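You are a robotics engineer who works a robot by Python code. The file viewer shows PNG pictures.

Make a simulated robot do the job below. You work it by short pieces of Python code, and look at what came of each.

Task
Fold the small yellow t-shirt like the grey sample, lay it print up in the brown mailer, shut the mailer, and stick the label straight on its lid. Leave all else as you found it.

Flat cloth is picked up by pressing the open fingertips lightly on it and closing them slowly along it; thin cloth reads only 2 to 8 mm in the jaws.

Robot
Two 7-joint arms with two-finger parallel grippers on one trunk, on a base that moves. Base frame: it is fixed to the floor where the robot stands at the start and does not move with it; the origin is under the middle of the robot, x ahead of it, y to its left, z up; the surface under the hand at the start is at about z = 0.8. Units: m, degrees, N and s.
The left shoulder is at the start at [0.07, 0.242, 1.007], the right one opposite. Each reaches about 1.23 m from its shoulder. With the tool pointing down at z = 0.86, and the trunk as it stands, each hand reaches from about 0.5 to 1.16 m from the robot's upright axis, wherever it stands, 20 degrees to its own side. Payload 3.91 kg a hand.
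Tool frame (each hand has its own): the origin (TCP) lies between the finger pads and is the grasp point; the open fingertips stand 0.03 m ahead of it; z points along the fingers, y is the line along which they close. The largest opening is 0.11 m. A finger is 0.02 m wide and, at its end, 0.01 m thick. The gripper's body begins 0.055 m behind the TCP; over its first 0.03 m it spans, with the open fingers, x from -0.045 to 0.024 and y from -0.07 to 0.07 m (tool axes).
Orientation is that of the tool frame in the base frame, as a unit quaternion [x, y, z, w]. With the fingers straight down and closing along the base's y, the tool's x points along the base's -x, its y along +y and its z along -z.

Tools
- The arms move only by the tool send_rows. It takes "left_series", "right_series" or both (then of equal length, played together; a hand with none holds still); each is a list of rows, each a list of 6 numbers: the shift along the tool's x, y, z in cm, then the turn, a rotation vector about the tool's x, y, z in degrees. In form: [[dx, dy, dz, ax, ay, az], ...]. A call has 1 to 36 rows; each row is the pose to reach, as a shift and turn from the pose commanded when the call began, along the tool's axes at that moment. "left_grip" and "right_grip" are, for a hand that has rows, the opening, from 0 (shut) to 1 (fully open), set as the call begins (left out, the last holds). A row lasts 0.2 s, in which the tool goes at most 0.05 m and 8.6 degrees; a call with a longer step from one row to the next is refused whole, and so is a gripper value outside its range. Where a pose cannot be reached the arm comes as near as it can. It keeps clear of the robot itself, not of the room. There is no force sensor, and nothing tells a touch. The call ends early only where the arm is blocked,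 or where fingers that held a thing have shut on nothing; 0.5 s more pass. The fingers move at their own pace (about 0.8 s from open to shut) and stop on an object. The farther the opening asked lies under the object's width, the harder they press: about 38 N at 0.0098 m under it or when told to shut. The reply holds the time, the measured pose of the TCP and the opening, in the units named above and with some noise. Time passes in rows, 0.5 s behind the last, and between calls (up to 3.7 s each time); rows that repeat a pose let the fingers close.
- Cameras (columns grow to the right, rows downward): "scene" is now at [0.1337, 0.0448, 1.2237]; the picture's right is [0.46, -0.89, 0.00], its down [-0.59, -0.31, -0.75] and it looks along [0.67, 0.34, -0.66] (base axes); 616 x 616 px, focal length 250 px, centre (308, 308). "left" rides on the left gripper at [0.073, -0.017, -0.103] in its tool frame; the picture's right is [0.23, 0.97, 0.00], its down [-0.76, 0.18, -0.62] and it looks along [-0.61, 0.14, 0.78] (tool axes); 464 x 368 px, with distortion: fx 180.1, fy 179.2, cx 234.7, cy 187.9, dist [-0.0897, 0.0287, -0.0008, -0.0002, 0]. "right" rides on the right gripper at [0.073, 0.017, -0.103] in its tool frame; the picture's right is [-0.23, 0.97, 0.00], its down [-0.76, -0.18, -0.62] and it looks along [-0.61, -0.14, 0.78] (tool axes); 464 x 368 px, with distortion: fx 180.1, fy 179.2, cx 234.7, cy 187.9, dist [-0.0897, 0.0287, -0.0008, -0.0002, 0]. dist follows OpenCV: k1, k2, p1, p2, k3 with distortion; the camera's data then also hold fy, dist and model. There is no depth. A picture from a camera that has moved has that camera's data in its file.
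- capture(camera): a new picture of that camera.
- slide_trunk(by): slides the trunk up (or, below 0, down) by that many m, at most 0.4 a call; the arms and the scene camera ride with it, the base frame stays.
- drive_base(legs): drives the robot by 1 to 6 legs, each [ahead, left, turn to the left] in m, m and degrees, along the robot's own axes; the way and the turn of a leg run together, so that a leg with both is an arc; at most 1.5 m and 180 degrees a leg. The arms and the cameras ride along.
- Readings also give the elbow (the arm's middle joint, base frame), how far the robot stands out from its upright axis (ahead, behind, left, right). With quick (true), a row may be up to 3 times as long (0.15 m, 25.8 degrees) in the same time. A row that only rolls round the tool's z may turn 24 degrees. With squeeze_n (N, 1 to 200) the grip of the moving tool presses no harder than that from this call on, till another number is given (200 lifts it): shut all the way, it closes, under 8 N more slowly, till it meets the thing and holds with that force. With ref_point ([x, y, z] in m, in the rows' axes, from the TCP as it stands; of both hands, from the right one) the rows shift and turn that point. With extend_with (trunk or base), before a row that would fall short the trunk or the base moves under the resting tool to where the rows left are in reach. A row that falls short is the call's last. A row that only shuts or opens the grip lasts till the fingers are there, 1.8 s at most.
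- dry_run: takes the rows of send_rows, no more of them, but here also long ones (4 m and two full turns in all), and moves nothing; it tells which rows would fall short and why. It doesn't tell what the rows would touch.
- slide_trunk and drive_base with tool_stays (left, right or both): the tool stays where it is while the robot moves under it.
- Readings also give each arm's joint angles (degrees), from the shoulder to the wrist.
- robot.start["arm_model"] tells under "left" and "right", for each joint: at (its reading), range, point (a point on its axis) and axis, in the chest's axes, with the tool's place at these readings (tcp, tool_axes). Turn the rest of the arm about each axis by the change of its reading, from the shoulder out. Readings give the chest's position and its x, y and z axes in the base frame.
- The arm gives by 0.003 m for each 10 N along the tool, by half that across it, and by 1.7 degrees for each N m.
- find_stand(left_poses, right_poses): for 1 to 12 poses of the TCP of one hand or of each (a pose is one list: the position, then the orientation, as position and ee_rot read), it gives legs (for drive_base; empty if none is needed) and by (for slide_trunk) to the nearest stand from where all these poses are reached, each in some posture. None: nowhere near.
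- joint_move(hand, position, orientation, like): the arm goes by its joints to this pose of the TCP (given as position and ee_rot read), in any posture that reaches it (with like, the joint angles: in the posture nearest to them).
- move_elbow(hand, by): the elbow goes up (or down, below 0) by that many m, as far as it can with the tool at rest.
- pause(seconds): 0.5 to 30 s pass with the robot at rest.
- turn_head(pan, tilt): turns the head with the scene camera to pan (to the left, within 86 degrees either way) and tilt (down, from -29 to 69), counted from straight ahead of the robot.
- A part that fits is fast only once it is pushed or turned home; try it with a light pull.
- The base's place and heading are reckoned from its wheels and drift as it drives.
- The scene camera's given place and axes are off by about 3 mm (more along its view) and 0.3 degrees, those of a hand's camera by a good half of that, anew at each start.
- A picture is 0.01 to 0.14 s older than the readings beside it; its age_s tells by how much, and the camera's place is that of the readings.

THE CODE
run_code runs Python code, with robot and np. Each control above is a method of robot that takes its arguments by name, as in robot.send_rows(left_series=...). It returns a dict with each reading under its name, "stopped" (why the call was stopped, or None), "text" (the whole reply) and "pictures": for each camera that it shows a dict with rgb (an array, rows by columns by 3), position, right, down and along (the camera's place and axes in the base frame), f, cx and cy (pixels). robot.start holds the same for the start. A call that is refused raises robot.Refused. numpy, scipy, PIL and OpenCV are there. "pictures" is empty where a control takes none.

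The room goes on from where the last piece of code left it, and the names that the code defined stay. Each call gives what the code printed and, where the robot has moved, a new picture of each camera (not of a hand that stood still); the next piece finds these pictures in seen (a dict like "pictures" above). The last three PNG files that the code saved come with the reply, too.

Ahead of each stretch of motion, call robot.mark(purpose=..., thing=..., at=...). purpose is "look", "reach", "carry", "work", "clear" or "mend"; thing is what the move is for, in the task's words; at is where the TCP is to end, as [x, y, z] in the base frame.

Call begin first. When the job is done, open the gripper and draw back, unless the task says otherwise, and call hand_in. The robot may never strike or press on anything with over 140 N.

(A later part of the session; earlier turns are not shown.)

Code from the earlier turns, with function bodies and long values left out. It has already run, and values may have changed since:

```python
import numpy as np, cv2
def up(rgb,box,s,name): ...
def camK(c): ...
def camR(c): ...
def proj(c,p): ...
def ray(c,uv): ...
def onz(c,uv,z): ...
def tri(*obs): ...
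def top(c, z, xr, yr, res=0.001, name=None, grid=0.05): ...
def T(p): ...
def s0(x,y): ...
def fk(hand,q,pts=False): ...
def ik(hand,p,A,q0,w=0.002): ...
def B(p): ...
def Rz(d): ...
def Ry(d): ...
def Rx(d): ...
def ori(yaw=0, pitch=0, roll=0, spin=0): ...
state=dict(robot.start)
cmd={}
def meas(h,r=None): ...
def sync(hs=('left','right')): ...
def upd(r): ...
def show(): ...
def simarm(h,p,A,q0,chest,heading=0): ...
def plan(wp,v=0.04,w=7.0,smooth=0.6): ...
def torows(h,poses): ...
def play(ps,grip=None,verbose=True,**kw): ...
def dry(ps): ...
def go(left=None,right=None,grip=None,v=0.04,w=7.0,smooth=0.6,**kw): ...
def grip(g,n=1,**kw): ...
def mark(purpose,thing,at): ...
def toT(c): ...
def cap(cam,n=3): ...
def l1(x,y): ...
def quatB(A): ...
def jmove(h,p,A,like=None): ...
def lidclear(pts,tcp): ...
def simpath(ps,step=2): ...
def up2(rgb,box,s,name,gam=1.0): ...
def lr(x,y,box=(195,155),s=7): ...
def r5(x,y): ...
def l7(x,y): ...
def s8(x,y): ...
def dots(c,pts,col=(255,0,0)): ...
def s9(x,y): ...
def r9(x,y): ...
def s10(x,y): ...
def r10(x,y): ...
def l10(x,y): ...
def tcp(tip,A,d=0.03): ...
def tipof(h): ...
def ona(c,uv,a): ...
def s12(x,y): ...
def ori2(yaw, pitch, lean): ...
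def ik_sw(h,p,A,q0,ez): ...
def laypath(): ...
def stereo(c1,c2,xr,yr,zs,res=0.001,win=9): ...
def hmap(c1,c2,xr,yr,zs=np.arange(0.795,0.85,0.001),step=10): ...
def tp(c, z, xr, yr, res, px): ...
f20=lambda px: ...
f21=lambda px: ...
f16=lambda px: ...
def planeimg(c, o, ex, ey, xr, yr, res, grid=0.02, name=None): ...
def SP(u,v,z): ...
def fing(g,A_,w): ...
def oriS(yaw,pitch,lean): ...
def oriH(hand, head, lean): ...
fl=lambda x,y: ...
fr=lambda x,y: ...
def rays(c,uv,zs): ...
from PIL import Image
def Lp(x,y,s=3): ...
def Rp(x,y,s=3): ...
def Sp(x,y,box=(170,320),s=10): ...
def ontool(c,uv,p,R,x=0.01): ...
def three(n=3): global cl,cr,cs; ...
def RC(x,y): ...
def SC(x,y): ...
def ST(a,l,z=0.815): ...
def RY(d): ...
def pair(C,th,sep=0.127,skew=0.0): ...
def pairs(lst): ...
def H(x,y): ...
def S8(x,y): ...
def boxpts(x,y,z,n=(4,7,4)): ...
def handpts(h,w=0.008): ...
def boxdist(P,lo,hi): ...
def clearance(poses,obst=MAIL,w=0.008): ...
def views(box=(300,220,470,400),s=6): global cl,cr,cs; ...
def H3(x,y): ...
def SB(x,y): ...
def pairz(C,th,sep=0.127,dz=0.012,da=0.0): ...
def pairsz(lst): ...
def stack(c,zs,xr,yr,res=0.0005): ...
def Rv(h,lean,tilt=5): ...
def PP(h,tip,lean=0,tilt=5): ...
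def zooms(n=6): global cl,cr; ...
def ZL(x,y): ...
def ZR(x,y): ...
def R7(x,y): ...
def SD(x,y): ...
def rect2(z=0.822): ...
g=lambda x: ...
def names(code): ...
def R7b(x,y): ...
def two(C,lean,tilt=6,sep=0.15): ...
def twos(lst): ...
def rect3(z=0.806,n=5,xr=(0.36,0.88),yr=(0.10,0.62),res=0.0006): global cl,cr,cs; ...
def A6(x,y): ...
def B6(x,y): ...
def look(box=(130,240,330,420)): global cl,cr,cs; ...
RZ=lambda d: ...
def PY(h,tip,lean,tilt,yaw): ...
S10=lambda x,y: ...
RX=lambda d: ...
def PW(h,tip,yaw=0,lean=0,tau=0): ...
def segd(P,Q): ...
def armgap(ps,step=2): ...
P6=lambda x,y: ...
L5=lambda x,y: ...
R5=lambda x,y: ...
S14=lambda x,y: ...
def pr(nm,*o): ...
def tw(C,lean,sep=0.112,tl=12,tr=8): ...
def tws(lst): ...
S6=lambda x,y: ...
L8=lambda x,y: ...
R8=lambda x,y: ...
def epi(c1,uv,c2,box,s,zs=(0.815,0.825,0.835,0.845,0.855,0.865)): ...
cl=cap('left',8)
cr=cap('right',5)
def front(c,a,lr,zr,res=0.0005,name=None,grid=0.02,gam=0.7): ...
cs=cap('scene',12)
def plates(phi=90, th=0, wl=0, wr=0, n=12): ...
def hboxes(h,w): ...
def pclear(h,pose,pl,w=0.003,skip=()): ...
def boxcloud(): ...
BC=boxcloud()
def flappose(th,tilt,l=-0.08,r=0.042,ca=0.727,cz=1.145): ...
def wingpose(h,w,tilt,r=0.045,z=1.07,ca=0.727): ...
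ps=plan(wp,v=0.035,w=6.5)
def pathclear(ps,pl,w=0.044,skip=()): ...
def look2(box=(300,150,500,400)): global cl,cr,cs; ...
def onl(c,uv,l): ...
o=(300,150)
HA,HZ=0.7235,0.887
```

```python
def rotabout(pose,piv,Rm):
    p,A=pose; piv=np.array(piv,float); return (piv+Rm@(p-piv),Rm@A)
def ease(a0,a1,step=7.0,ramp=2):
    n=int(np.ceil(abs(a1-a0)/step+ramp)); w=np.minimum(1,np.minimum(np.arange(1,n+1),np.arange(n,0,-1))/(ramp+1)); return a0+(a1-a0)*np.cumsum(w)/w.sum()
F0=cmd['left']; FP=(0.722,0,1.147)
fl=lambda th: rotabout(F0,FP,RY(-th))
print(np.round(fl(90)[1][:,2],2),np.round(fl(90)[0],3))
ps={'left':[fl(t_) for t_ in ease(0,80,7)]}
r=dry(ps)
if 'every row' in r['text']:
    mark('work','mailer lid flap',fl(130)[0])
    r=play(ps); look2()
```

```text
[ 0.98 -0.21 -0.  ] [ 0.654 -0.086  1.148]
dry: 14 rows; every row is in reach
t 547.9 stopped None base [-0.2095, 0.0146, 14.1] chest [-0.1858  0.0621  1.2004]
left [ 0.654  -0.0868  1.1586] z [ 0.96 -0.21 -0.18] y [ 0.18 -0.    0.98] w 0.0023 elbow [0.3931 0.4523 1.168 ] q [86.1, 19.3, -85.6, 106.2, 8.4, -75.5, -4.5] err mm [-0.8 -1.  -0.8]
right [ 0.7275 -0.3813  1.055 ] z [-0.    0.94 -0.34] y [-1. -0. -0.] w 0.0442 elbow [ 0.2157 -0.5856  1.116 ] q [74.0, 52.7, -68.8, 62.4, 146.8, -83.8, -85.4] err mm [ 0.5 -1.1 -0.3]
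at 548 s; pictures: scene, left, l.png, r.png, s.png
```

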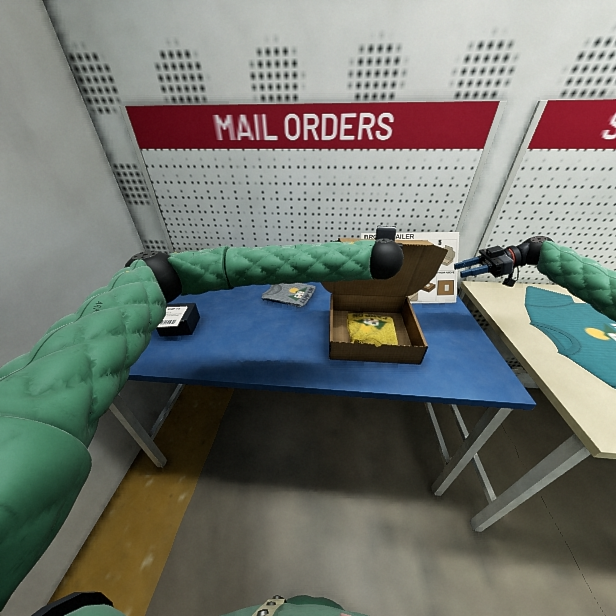

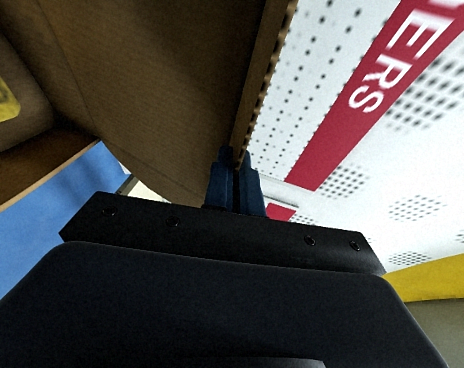

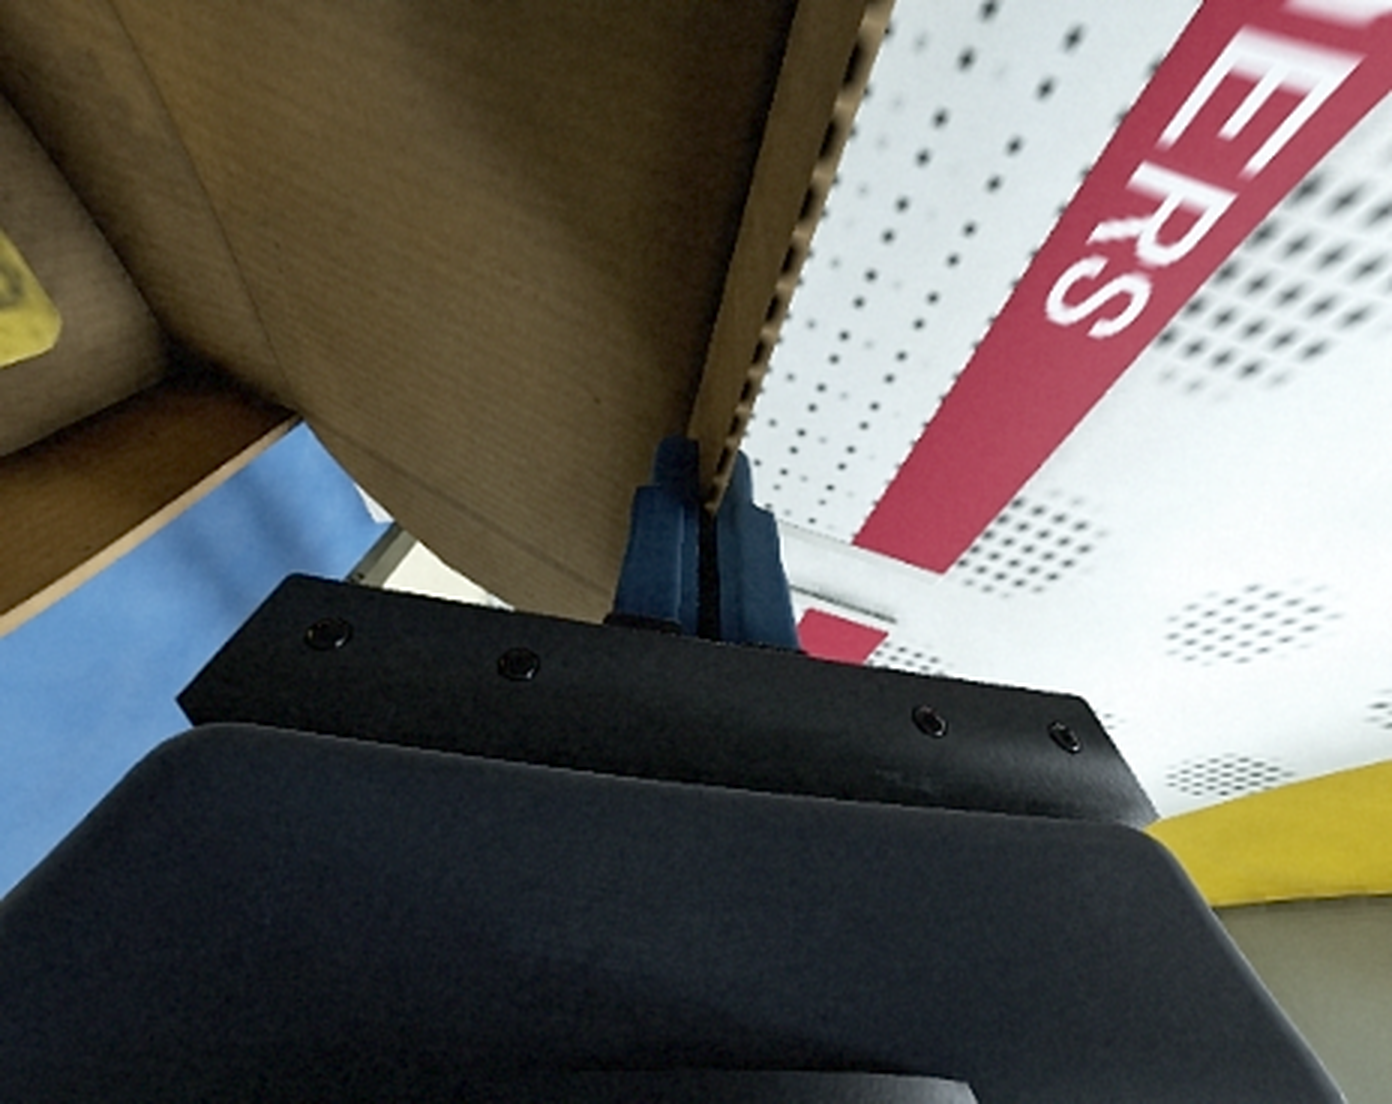

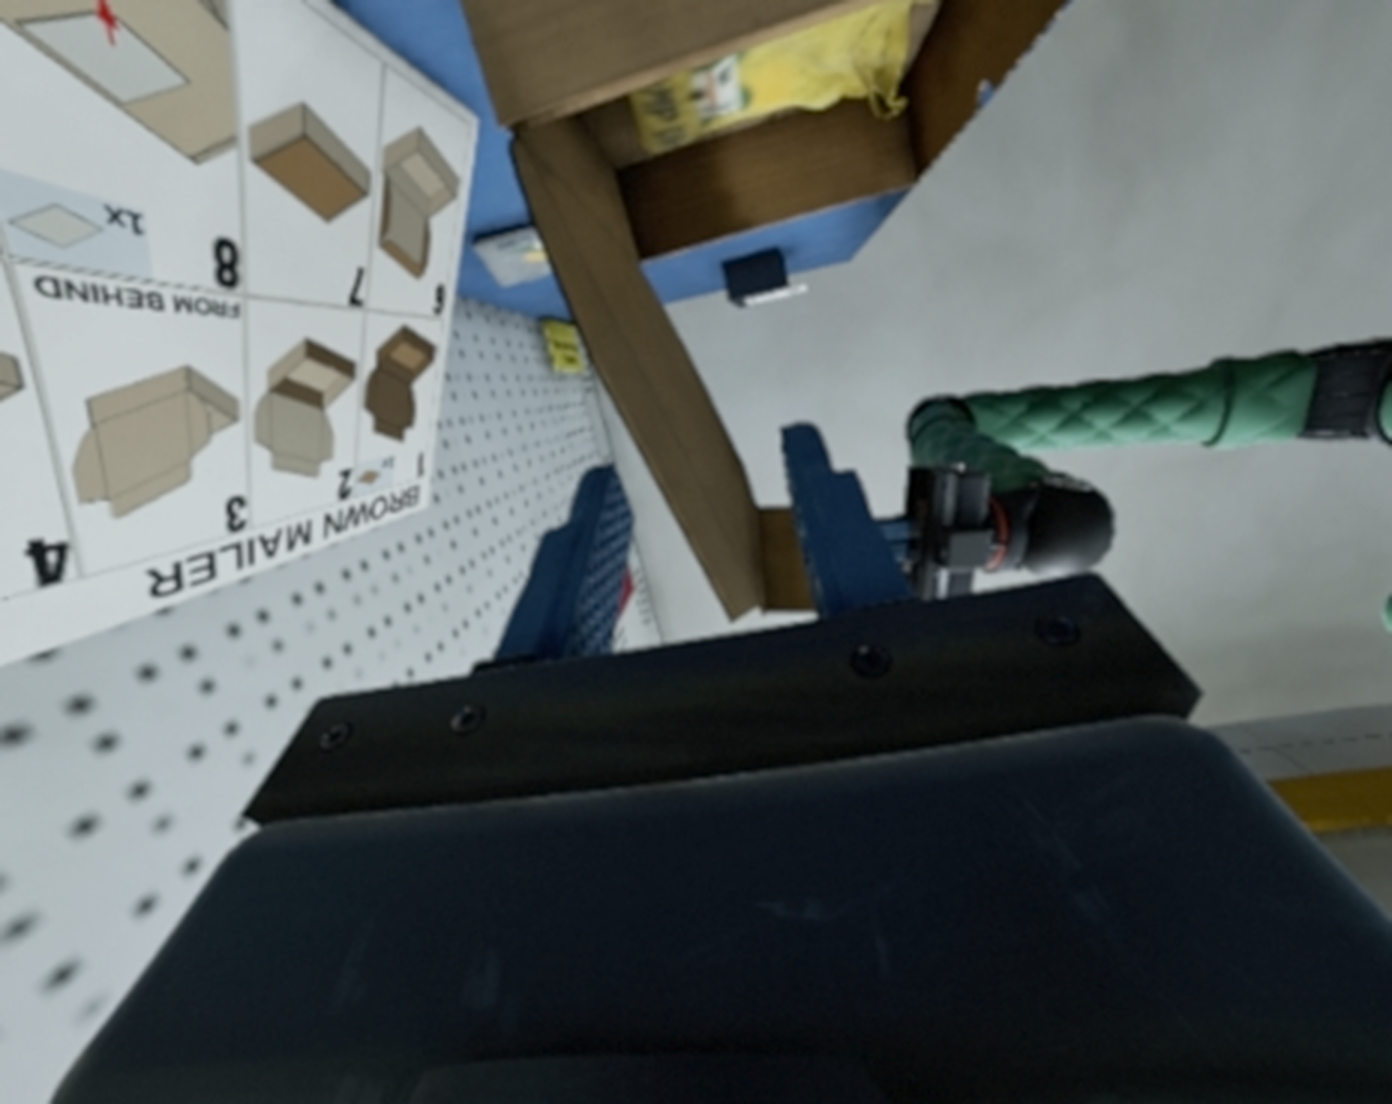

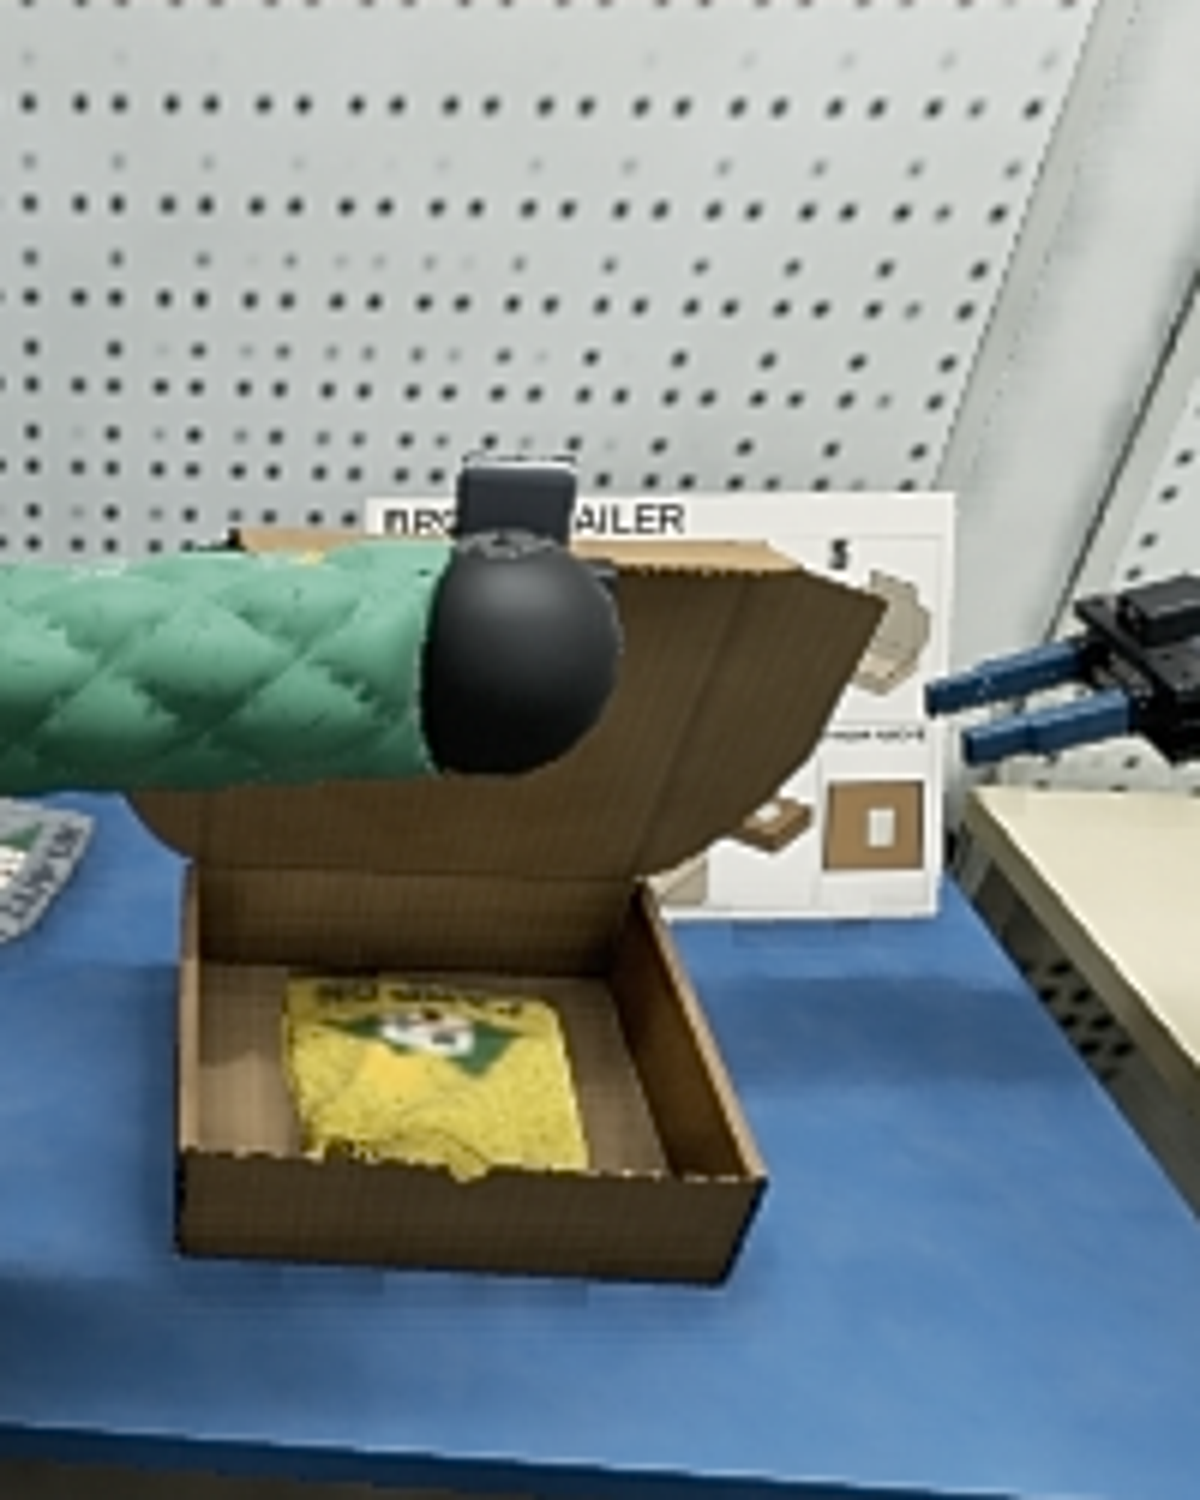

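```python
for nm,uv,z in (('front top L',(181,1148),0.887),('front top R',(766,1180),0.887),('front bot L',(180,1255),0.80),('front bot R',(725,1283),0.80),('back top R',(643,880),0.892),('back top L',(192,868),0.892)):
    print(nm,np.round(onz(cs,Sp(*uv,o,6),z),4))
print('before')
for nm,uv,z in (('front top L',(172,1246),0.887),('front top R',(806,1282),0.887),('front bot L',(171,1357),0.80),('front bot R',(763,1393),0.80),('back top R',(664,957),0.887),('back top L',(185,935),0.887)):
    print(nm,np.round(onz(cs,Sp(*uv,o,6),z),4))
pr('back top R',(cs,Sp(643,880,o,6)),(cr,H3(503,128)))
pr('wing tip R',(cs,Sp(886,602,o,6)),(cr,H3(733,620)))
pr('flap crease R',(cs,Sp(764,543,o,6)),(cr,H3(763,608)))
pr('front top L',(cs,Sp(181,1148,o,6)),(cr,H3(918,180)))
print('rwall top pts',[np.round(onl(cr,H3(*uv),-0.245),4) for uv in ((500,122),(700,52),(850,0))])
print('lwall top',[np.round(onl(cr,H3(*uv),0.048),4) for uv in ((643,259),(780,220),(918,180))])
```

```text
front top L [0.534  0.0537 0.887 ]
front top R [ 0.5348 -0.2427  0.887 ]
front bot L [0.5404 0.0504 0.8   ]
front bot R [ 0.5446 -0.2468  0.8   ]
back top R [ 0.8082 -0.2428  0.892 ]
back top L [0.7993 0.051  0.892 ]
before
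front top L [0.4646 0.0569 0.887 ]
front top R [ 0.4664 -0.2411  0.887 ]
front bot L [0.4688 0.0538 0.8   ]
front bot R [ 0.4711 -0.2457  0.8   ]
back top R [ 0.7285 -0.2383  0.887 ]
back top L [0.7284 0.0544 0.887 ]
back top R [ 0.795 -0.239  0.897] [0.0029 0.0029]
wing tip R [ 0.734 -0.301  1.115] [0.001 0.001]
flap crease R [ 0.725 -0.227  1.146] [0.003 0.003]
front top L [0.532 0.052 0.884] [0.0034 0.0034]
rwall top pts [array([ 0.7925, -0.245 ,  0.8945]), array([ 0.7046, -0.245 ,  0.8921]), array([ 0.6446, -0.245 ,  0.89  ])]
lwall top [array([0.7855, 0.048 , 0.8926]), array([0.6557, 0.048 , 0.8888]), array([0.5313, 0.048 , 0.8826])]
at 548 s; pictures: none, as the robot has not moved
```

```python
wp={'right':[PP('right',(0.63,-0.325,1.01),0,55),PP('right',(0.55,-0.24,0.955),0,36),PP('right',(0.532,-0.195,0.912),0,30)]}
ps=plan(wp,v=0.035,w=6.5)
HA0=HA; HA=0.792; HZ=0.896
pl=plates(74.4,64); pl['box']=BC+np.array([0.068,0,0.002]); HA=HA0; HZ=0.887
pathclear(ps,pl,0.03); armgap(ps); r=dry(ps)
if 'every row' in r['text']:
    mark('mend','brown mailer',tcp((0.532,-0.165,0.857),Rv('right',0,30)))
    r=play(ps,grip={'right':0.25}); look2()
```

```text
right {'lid': (0.112, 'f-'), 'flap': (0.087, 'wrist'), 'wl': (0.284, 'body'), 'wr': (0.04, 'f-'), 'box': (0.023, 'f+')}
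gap [0.317, 0.301, 0.285, 0.271, 0.256, 0.243, 0.243]
{'left': array([ 85.,  20., -86., 106.,   8., -74.,  -4.]), 'right': array([ 76.,  61., -84., 108., 104., -66., -49.])}
dry: 11 rows; every row is in reach
t 551.4 stopped None base [-0.2095, 0.0146, 14.1] chest [-0.187   0.0627  1.2027]
left [ 0.6544 -0.0869  1.1585] z [ 0.96 -0.21 -0.18] y [0.18 0.   0.98] w 0.0023 elbow [0.3929 0.4514 1.168 ] q [85.9, 19.2, -85.7, 106.0, 8.1, -75.4, -4.4] err mm [-0.4 -1.1 -0.9]
right [ 0.532  -0.2105  0.938 ] z [ 0.    0.5  -0.86] y [-1.  0.  0.] w 0.029 elbow [ 0.1493 -0.637   1.144 ] q [77.2, 62.1, -84.1, 108.5, 104.5, -65.4, -49.1] err mm [-0.  -0.5  0. ]
at 551 s; pictures: scene, right, l.png, r.png, s.png
```

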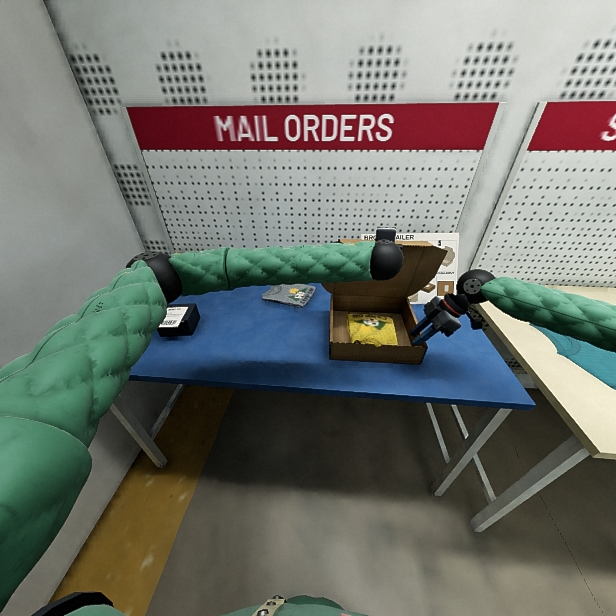

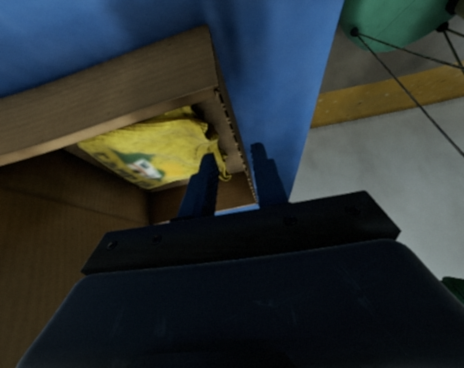

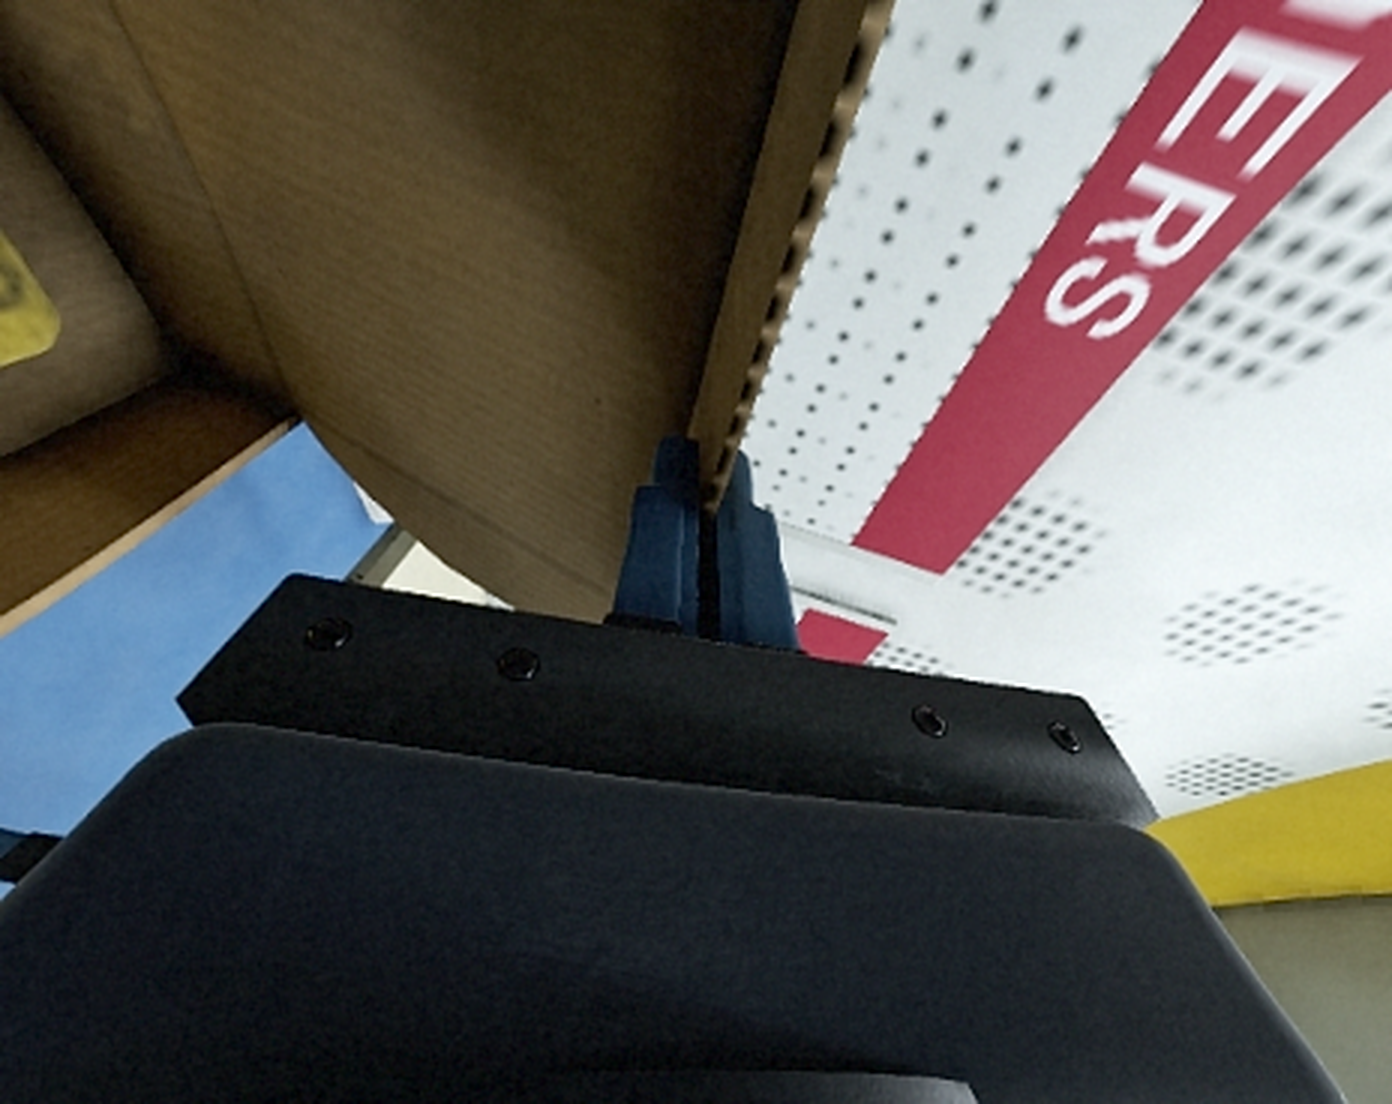

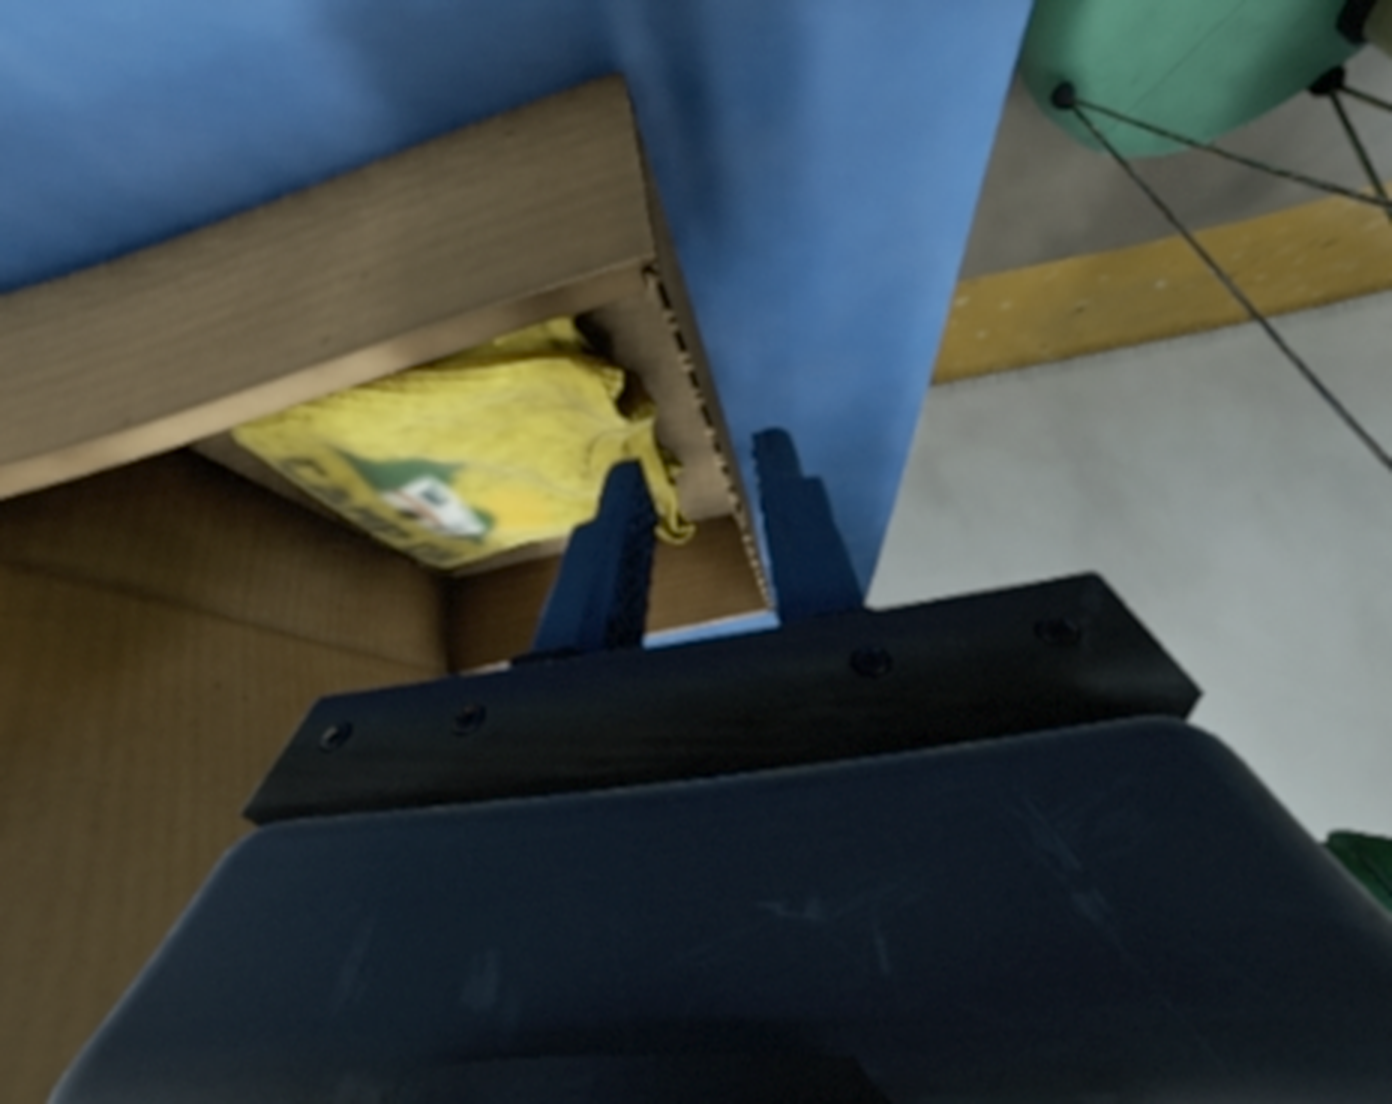

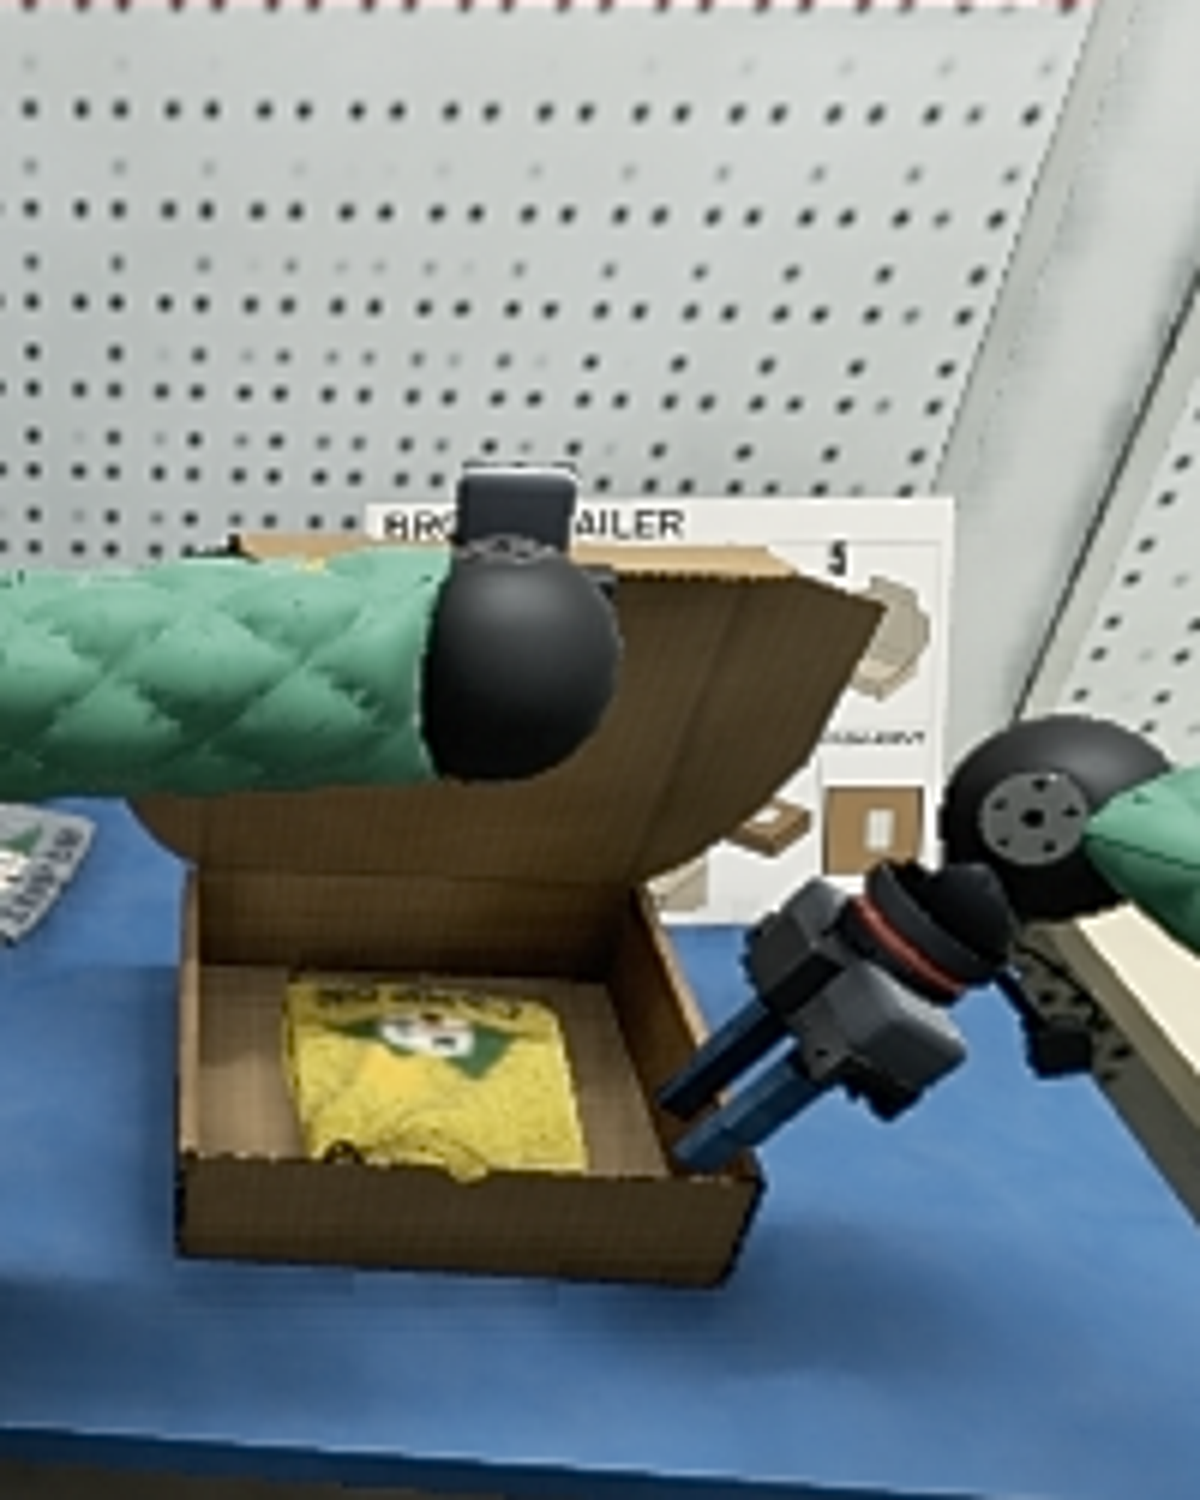

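```python
for uv in ((652,275),(690,370),(730,480),(768,600)): print(np.round(onz(cr,H3(*uv),0.885),4))
pr('corner',(cs,Sp(765,1184,o,6)),(cr,H3(654,260)))
print('bottom corner',np.round(onz(cr,H3(622,73),0.80),4), np.round(onl(cr,H3(622,73),-0.246),4),np.round(onl(cr,H3(654,260),-0.246),4))
```

```text
[ 0.5313 -0.2412  0.885 ]
[ 0.5302 -0.2081  0.885 ]
[ 0.5292 -0.144   0.885 ]
[0.5301 0.0198 0.885 ]
corner [ 0.532 -0.244  0.886] [0.0027 0.0027]
bottom corner [ 0.5336 -0.2434  0.8   ] [ 0.533 -0.246  0.806] [ 0.5296 -0.246   0.8866]
at 551 s; pictures: none, as the robot has not moved
```

```python
r=go(right=[PP('right',(0.5315,-0.168,0.860),2,30)],v=0.025,verbose=False)
r=play({'right':[cmd['right']]},grip={'right':0.0})
ss=ease(0,1,1/12.)
ps={'left':[fl(80+50*s**1.3) for s in ss],'right':[PP('right',(0.5315-0.0675*s,-0.168+0.002*s,0.860),2*(1-s),30) for s in ss]}
armgap(ps); r=dry(ps)
if 'every row' in r['text'] and 0.0005<state['right_grip_width']<0.008:
    mark('work','mailer lid flap',fl(130)[0])
    r=play(ps)
look2()
```

```text
t 554.4 stopped None base [-0.2095, 0.0146, 14.1] chest [-0.1868  0.0629  1.2016]
left [ 0.6546 -0.0867  1.1585] z [ 0.96 -0.21 -0.18] y [0.18 0.   0.98] w 0.0023 elbow [0.3931 0.4523 1.168 ] q [85.9, 19.3, -85.6, 106.0, 8.2, -75.1, -4.4] err mm [-0.2 -1.  -0.9]
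right [ 0.5302 -0.1834  0.8864] z [ 0.03  0.5  -0.86] y [-1.    0.   -0.04] w 0.0026 elbow [ 0.1624 -0.6259  1.125 ] q [74.7, 60.0, -86.5, 108.9, 99.7, -59.8, -48.0] err mm [-0.4 -0.4  0.4]
gap [0.247, 0.243, 0.235, 0.222, 0.206, 0.187, 0.178, 0.177]
{'left': array([  79.,   17., -101.,   93.,  -56.,  -78.,   18.]), 'right': array([ 73.,  64., -88., 116.,  98., -59., -43.])}
dry: 14 rows; every row is in reach
t 558.2 stopped None base [-0.2095, 0.0146, 14.1] chest [-0.187   0.0625  1.2016]
left [ 0.6682 -0.0865  1.1022] z [ 0.75 -0.21  0.62] y [-0.64 -0.    0.77] w 0.0023 elbow [0.3905 0.4293 1.103 ] q [79.8, 16.7, -100.0, 94.1, -55.7, -78.1, 16.5] err mm [-1.1 -0.8 -1.3]
right [ 0.4641 -0.1817  0.8867] z [ 0.01  0.5  -0.87] y [-1.    0.01 -0.01] w 0.0026 elbow [ 0.128  -0.6482  1.131 ] q [74.2, 64.4, -87.6, 117.2, 97.8, -58.8, -43.2] err mm [ 0.1 -0.7  0.7]
at 558 s; pictures: scene, right, left, l.png, r.png, s.png
```

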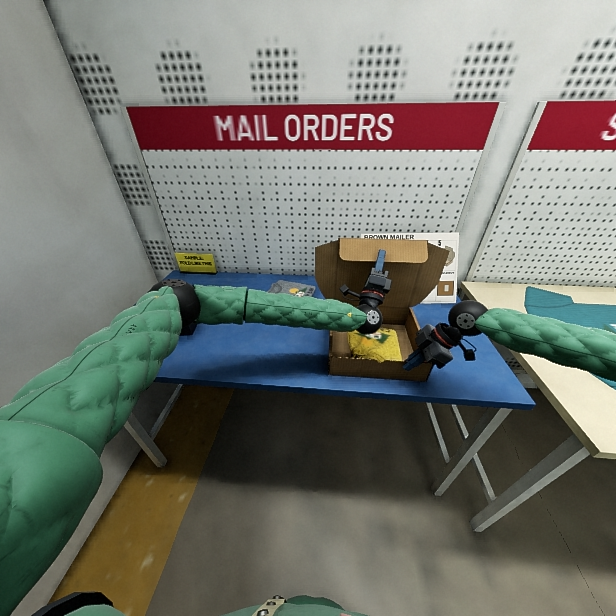

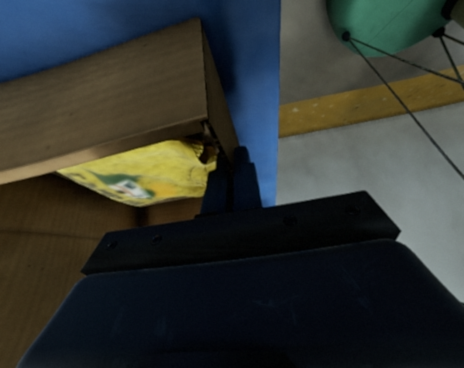

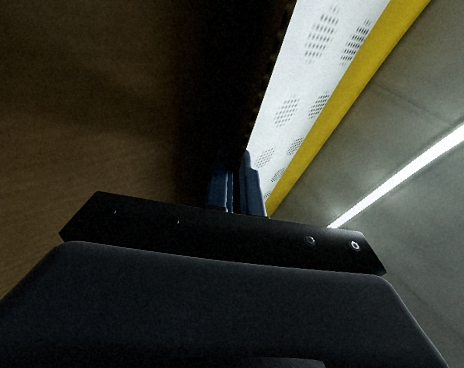

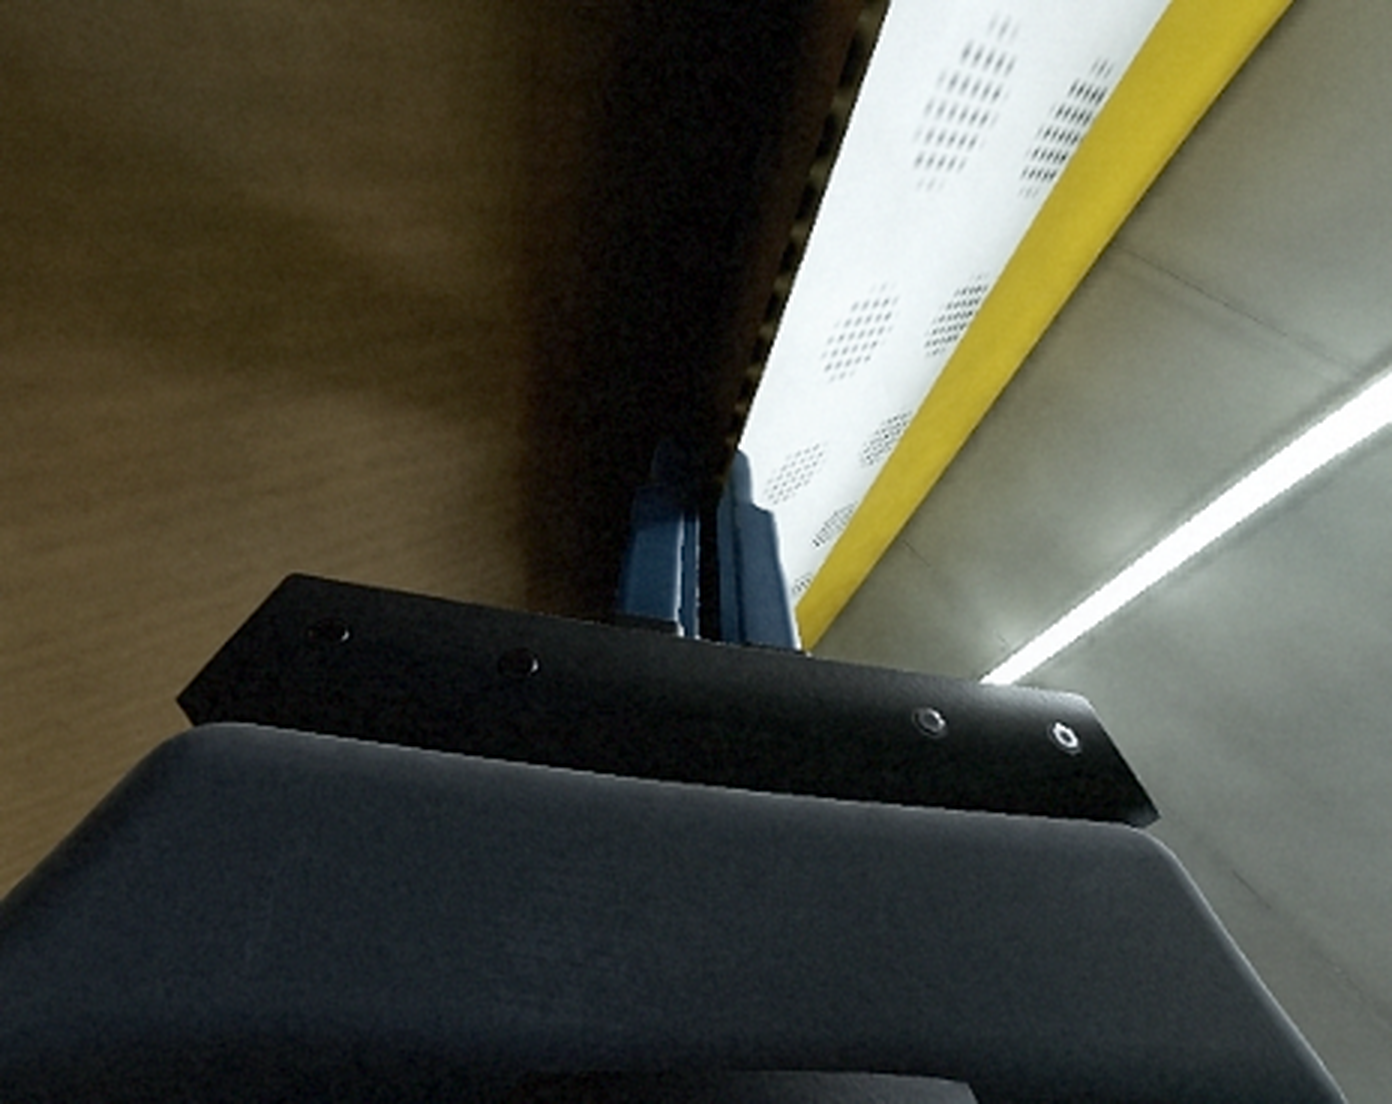

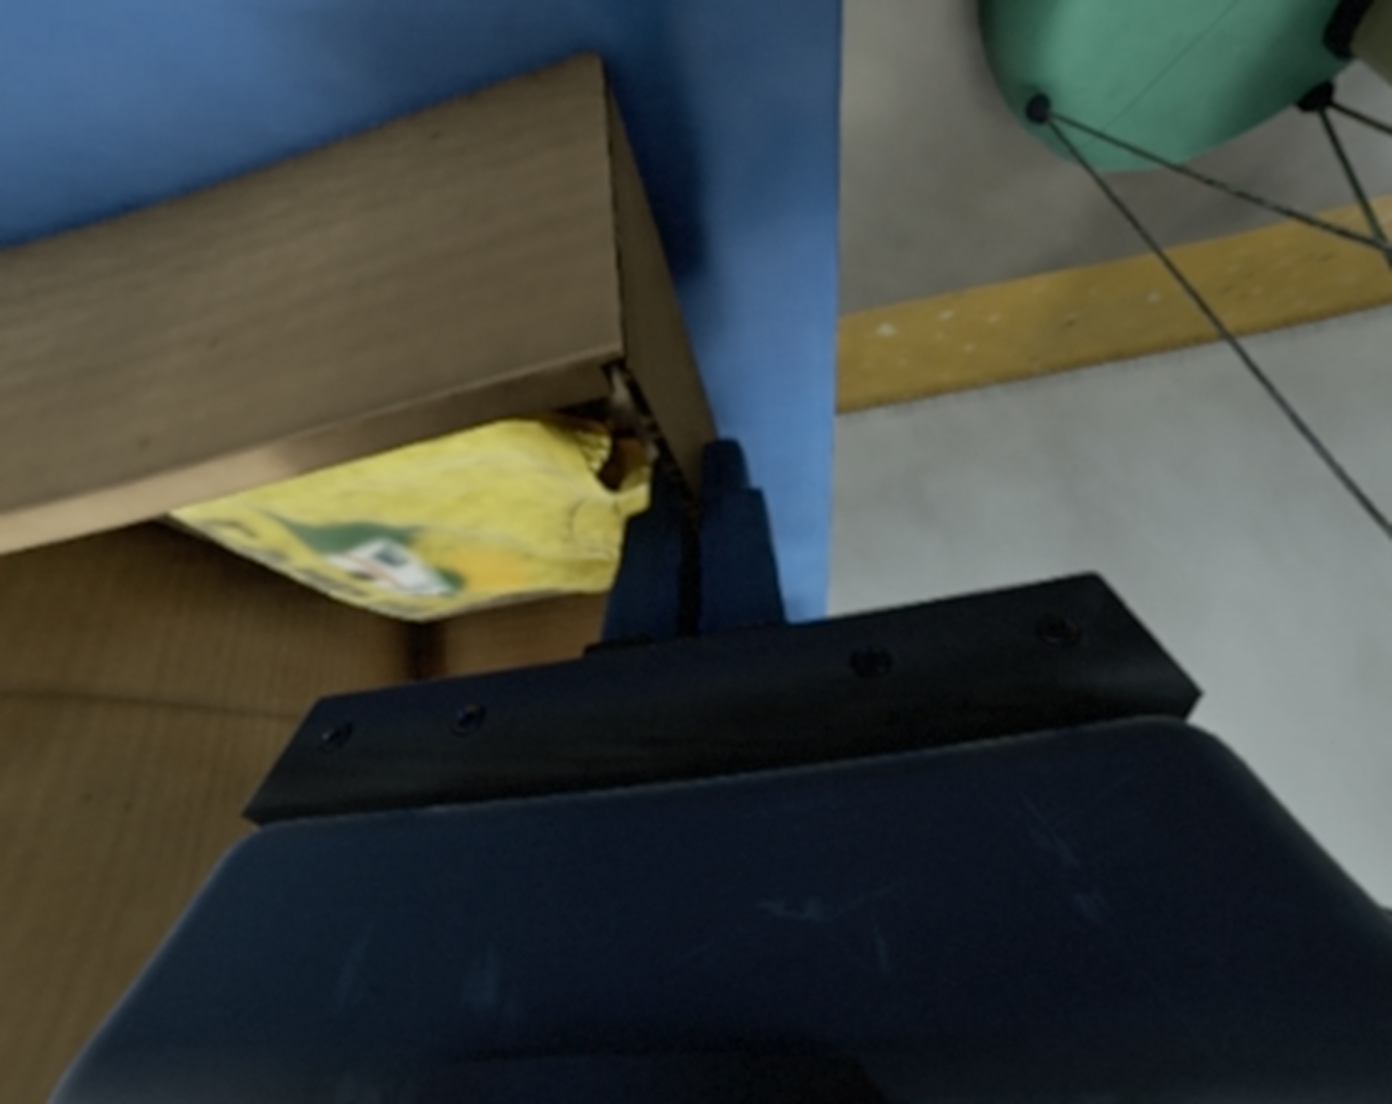

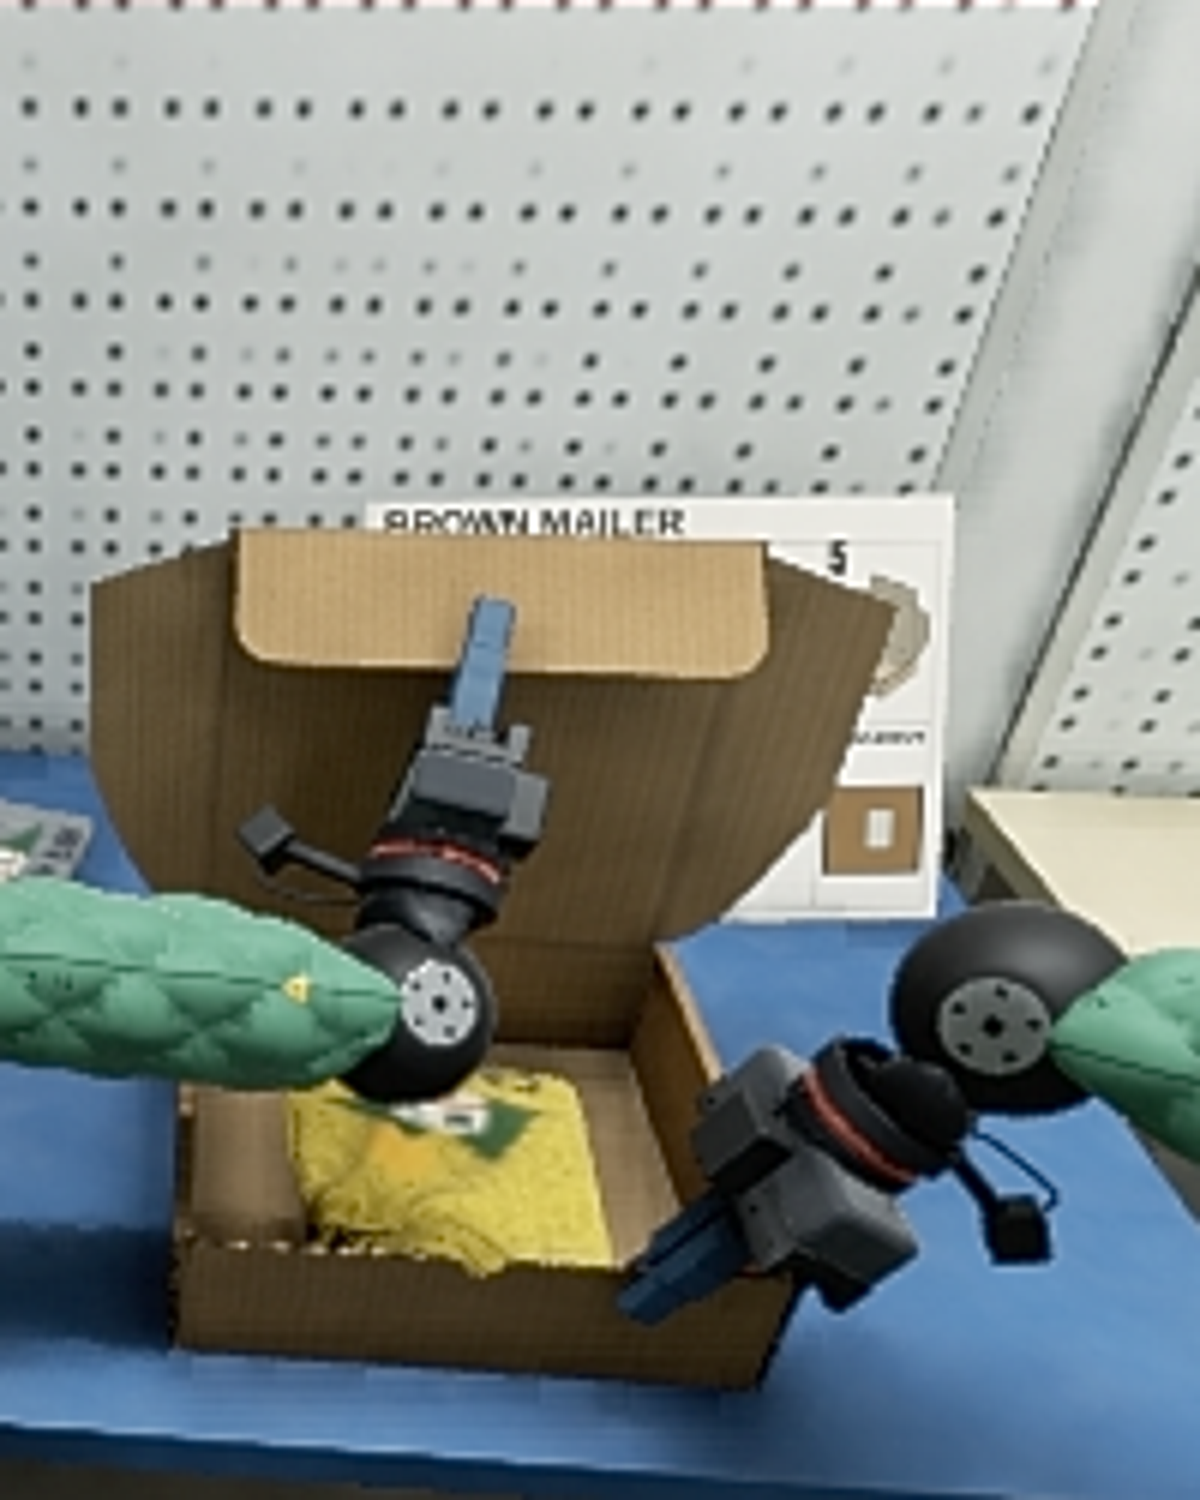

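```python
mark('work','mailer lid flap',fl(108)[0])
r=play({'left':[fl(t_) for t_ in ease(130,108,6,1)]},grip={'left':0.27})
look2()
```

```text
t 559.5 stopped None base [-0.2095, 0.0146, 14.1] chest [-0.1877  0.0627  1.2016]
left [ 0.6566 -0.0866  1.1258] z [ 0.93 -0.21  0.3 ] y [-0.31  0.    0.95] w 0.0297 elbow [0.3883 0.4494 1.121 ] q [81.3, 18.9, -93.7, 103.1, -29.6, -74.4, 6.2] err mm [-0.3 -0.8 -0.6]
right [ 0.464  -0.1813  0.8866] z [ 0.01  0.5  -0.87] y [-1.    0.01 -0.01] w 0.0026 elbow [ 0.1282 -0.6472  1.131 ] q [74.2, 64.3, -87.6, 117.1, 97.9, -58.9, -43.2] err mm [ 0.  -0.3  0.6]
at 560 s; pictures: scene, left, l.png, r.png, s.png
```

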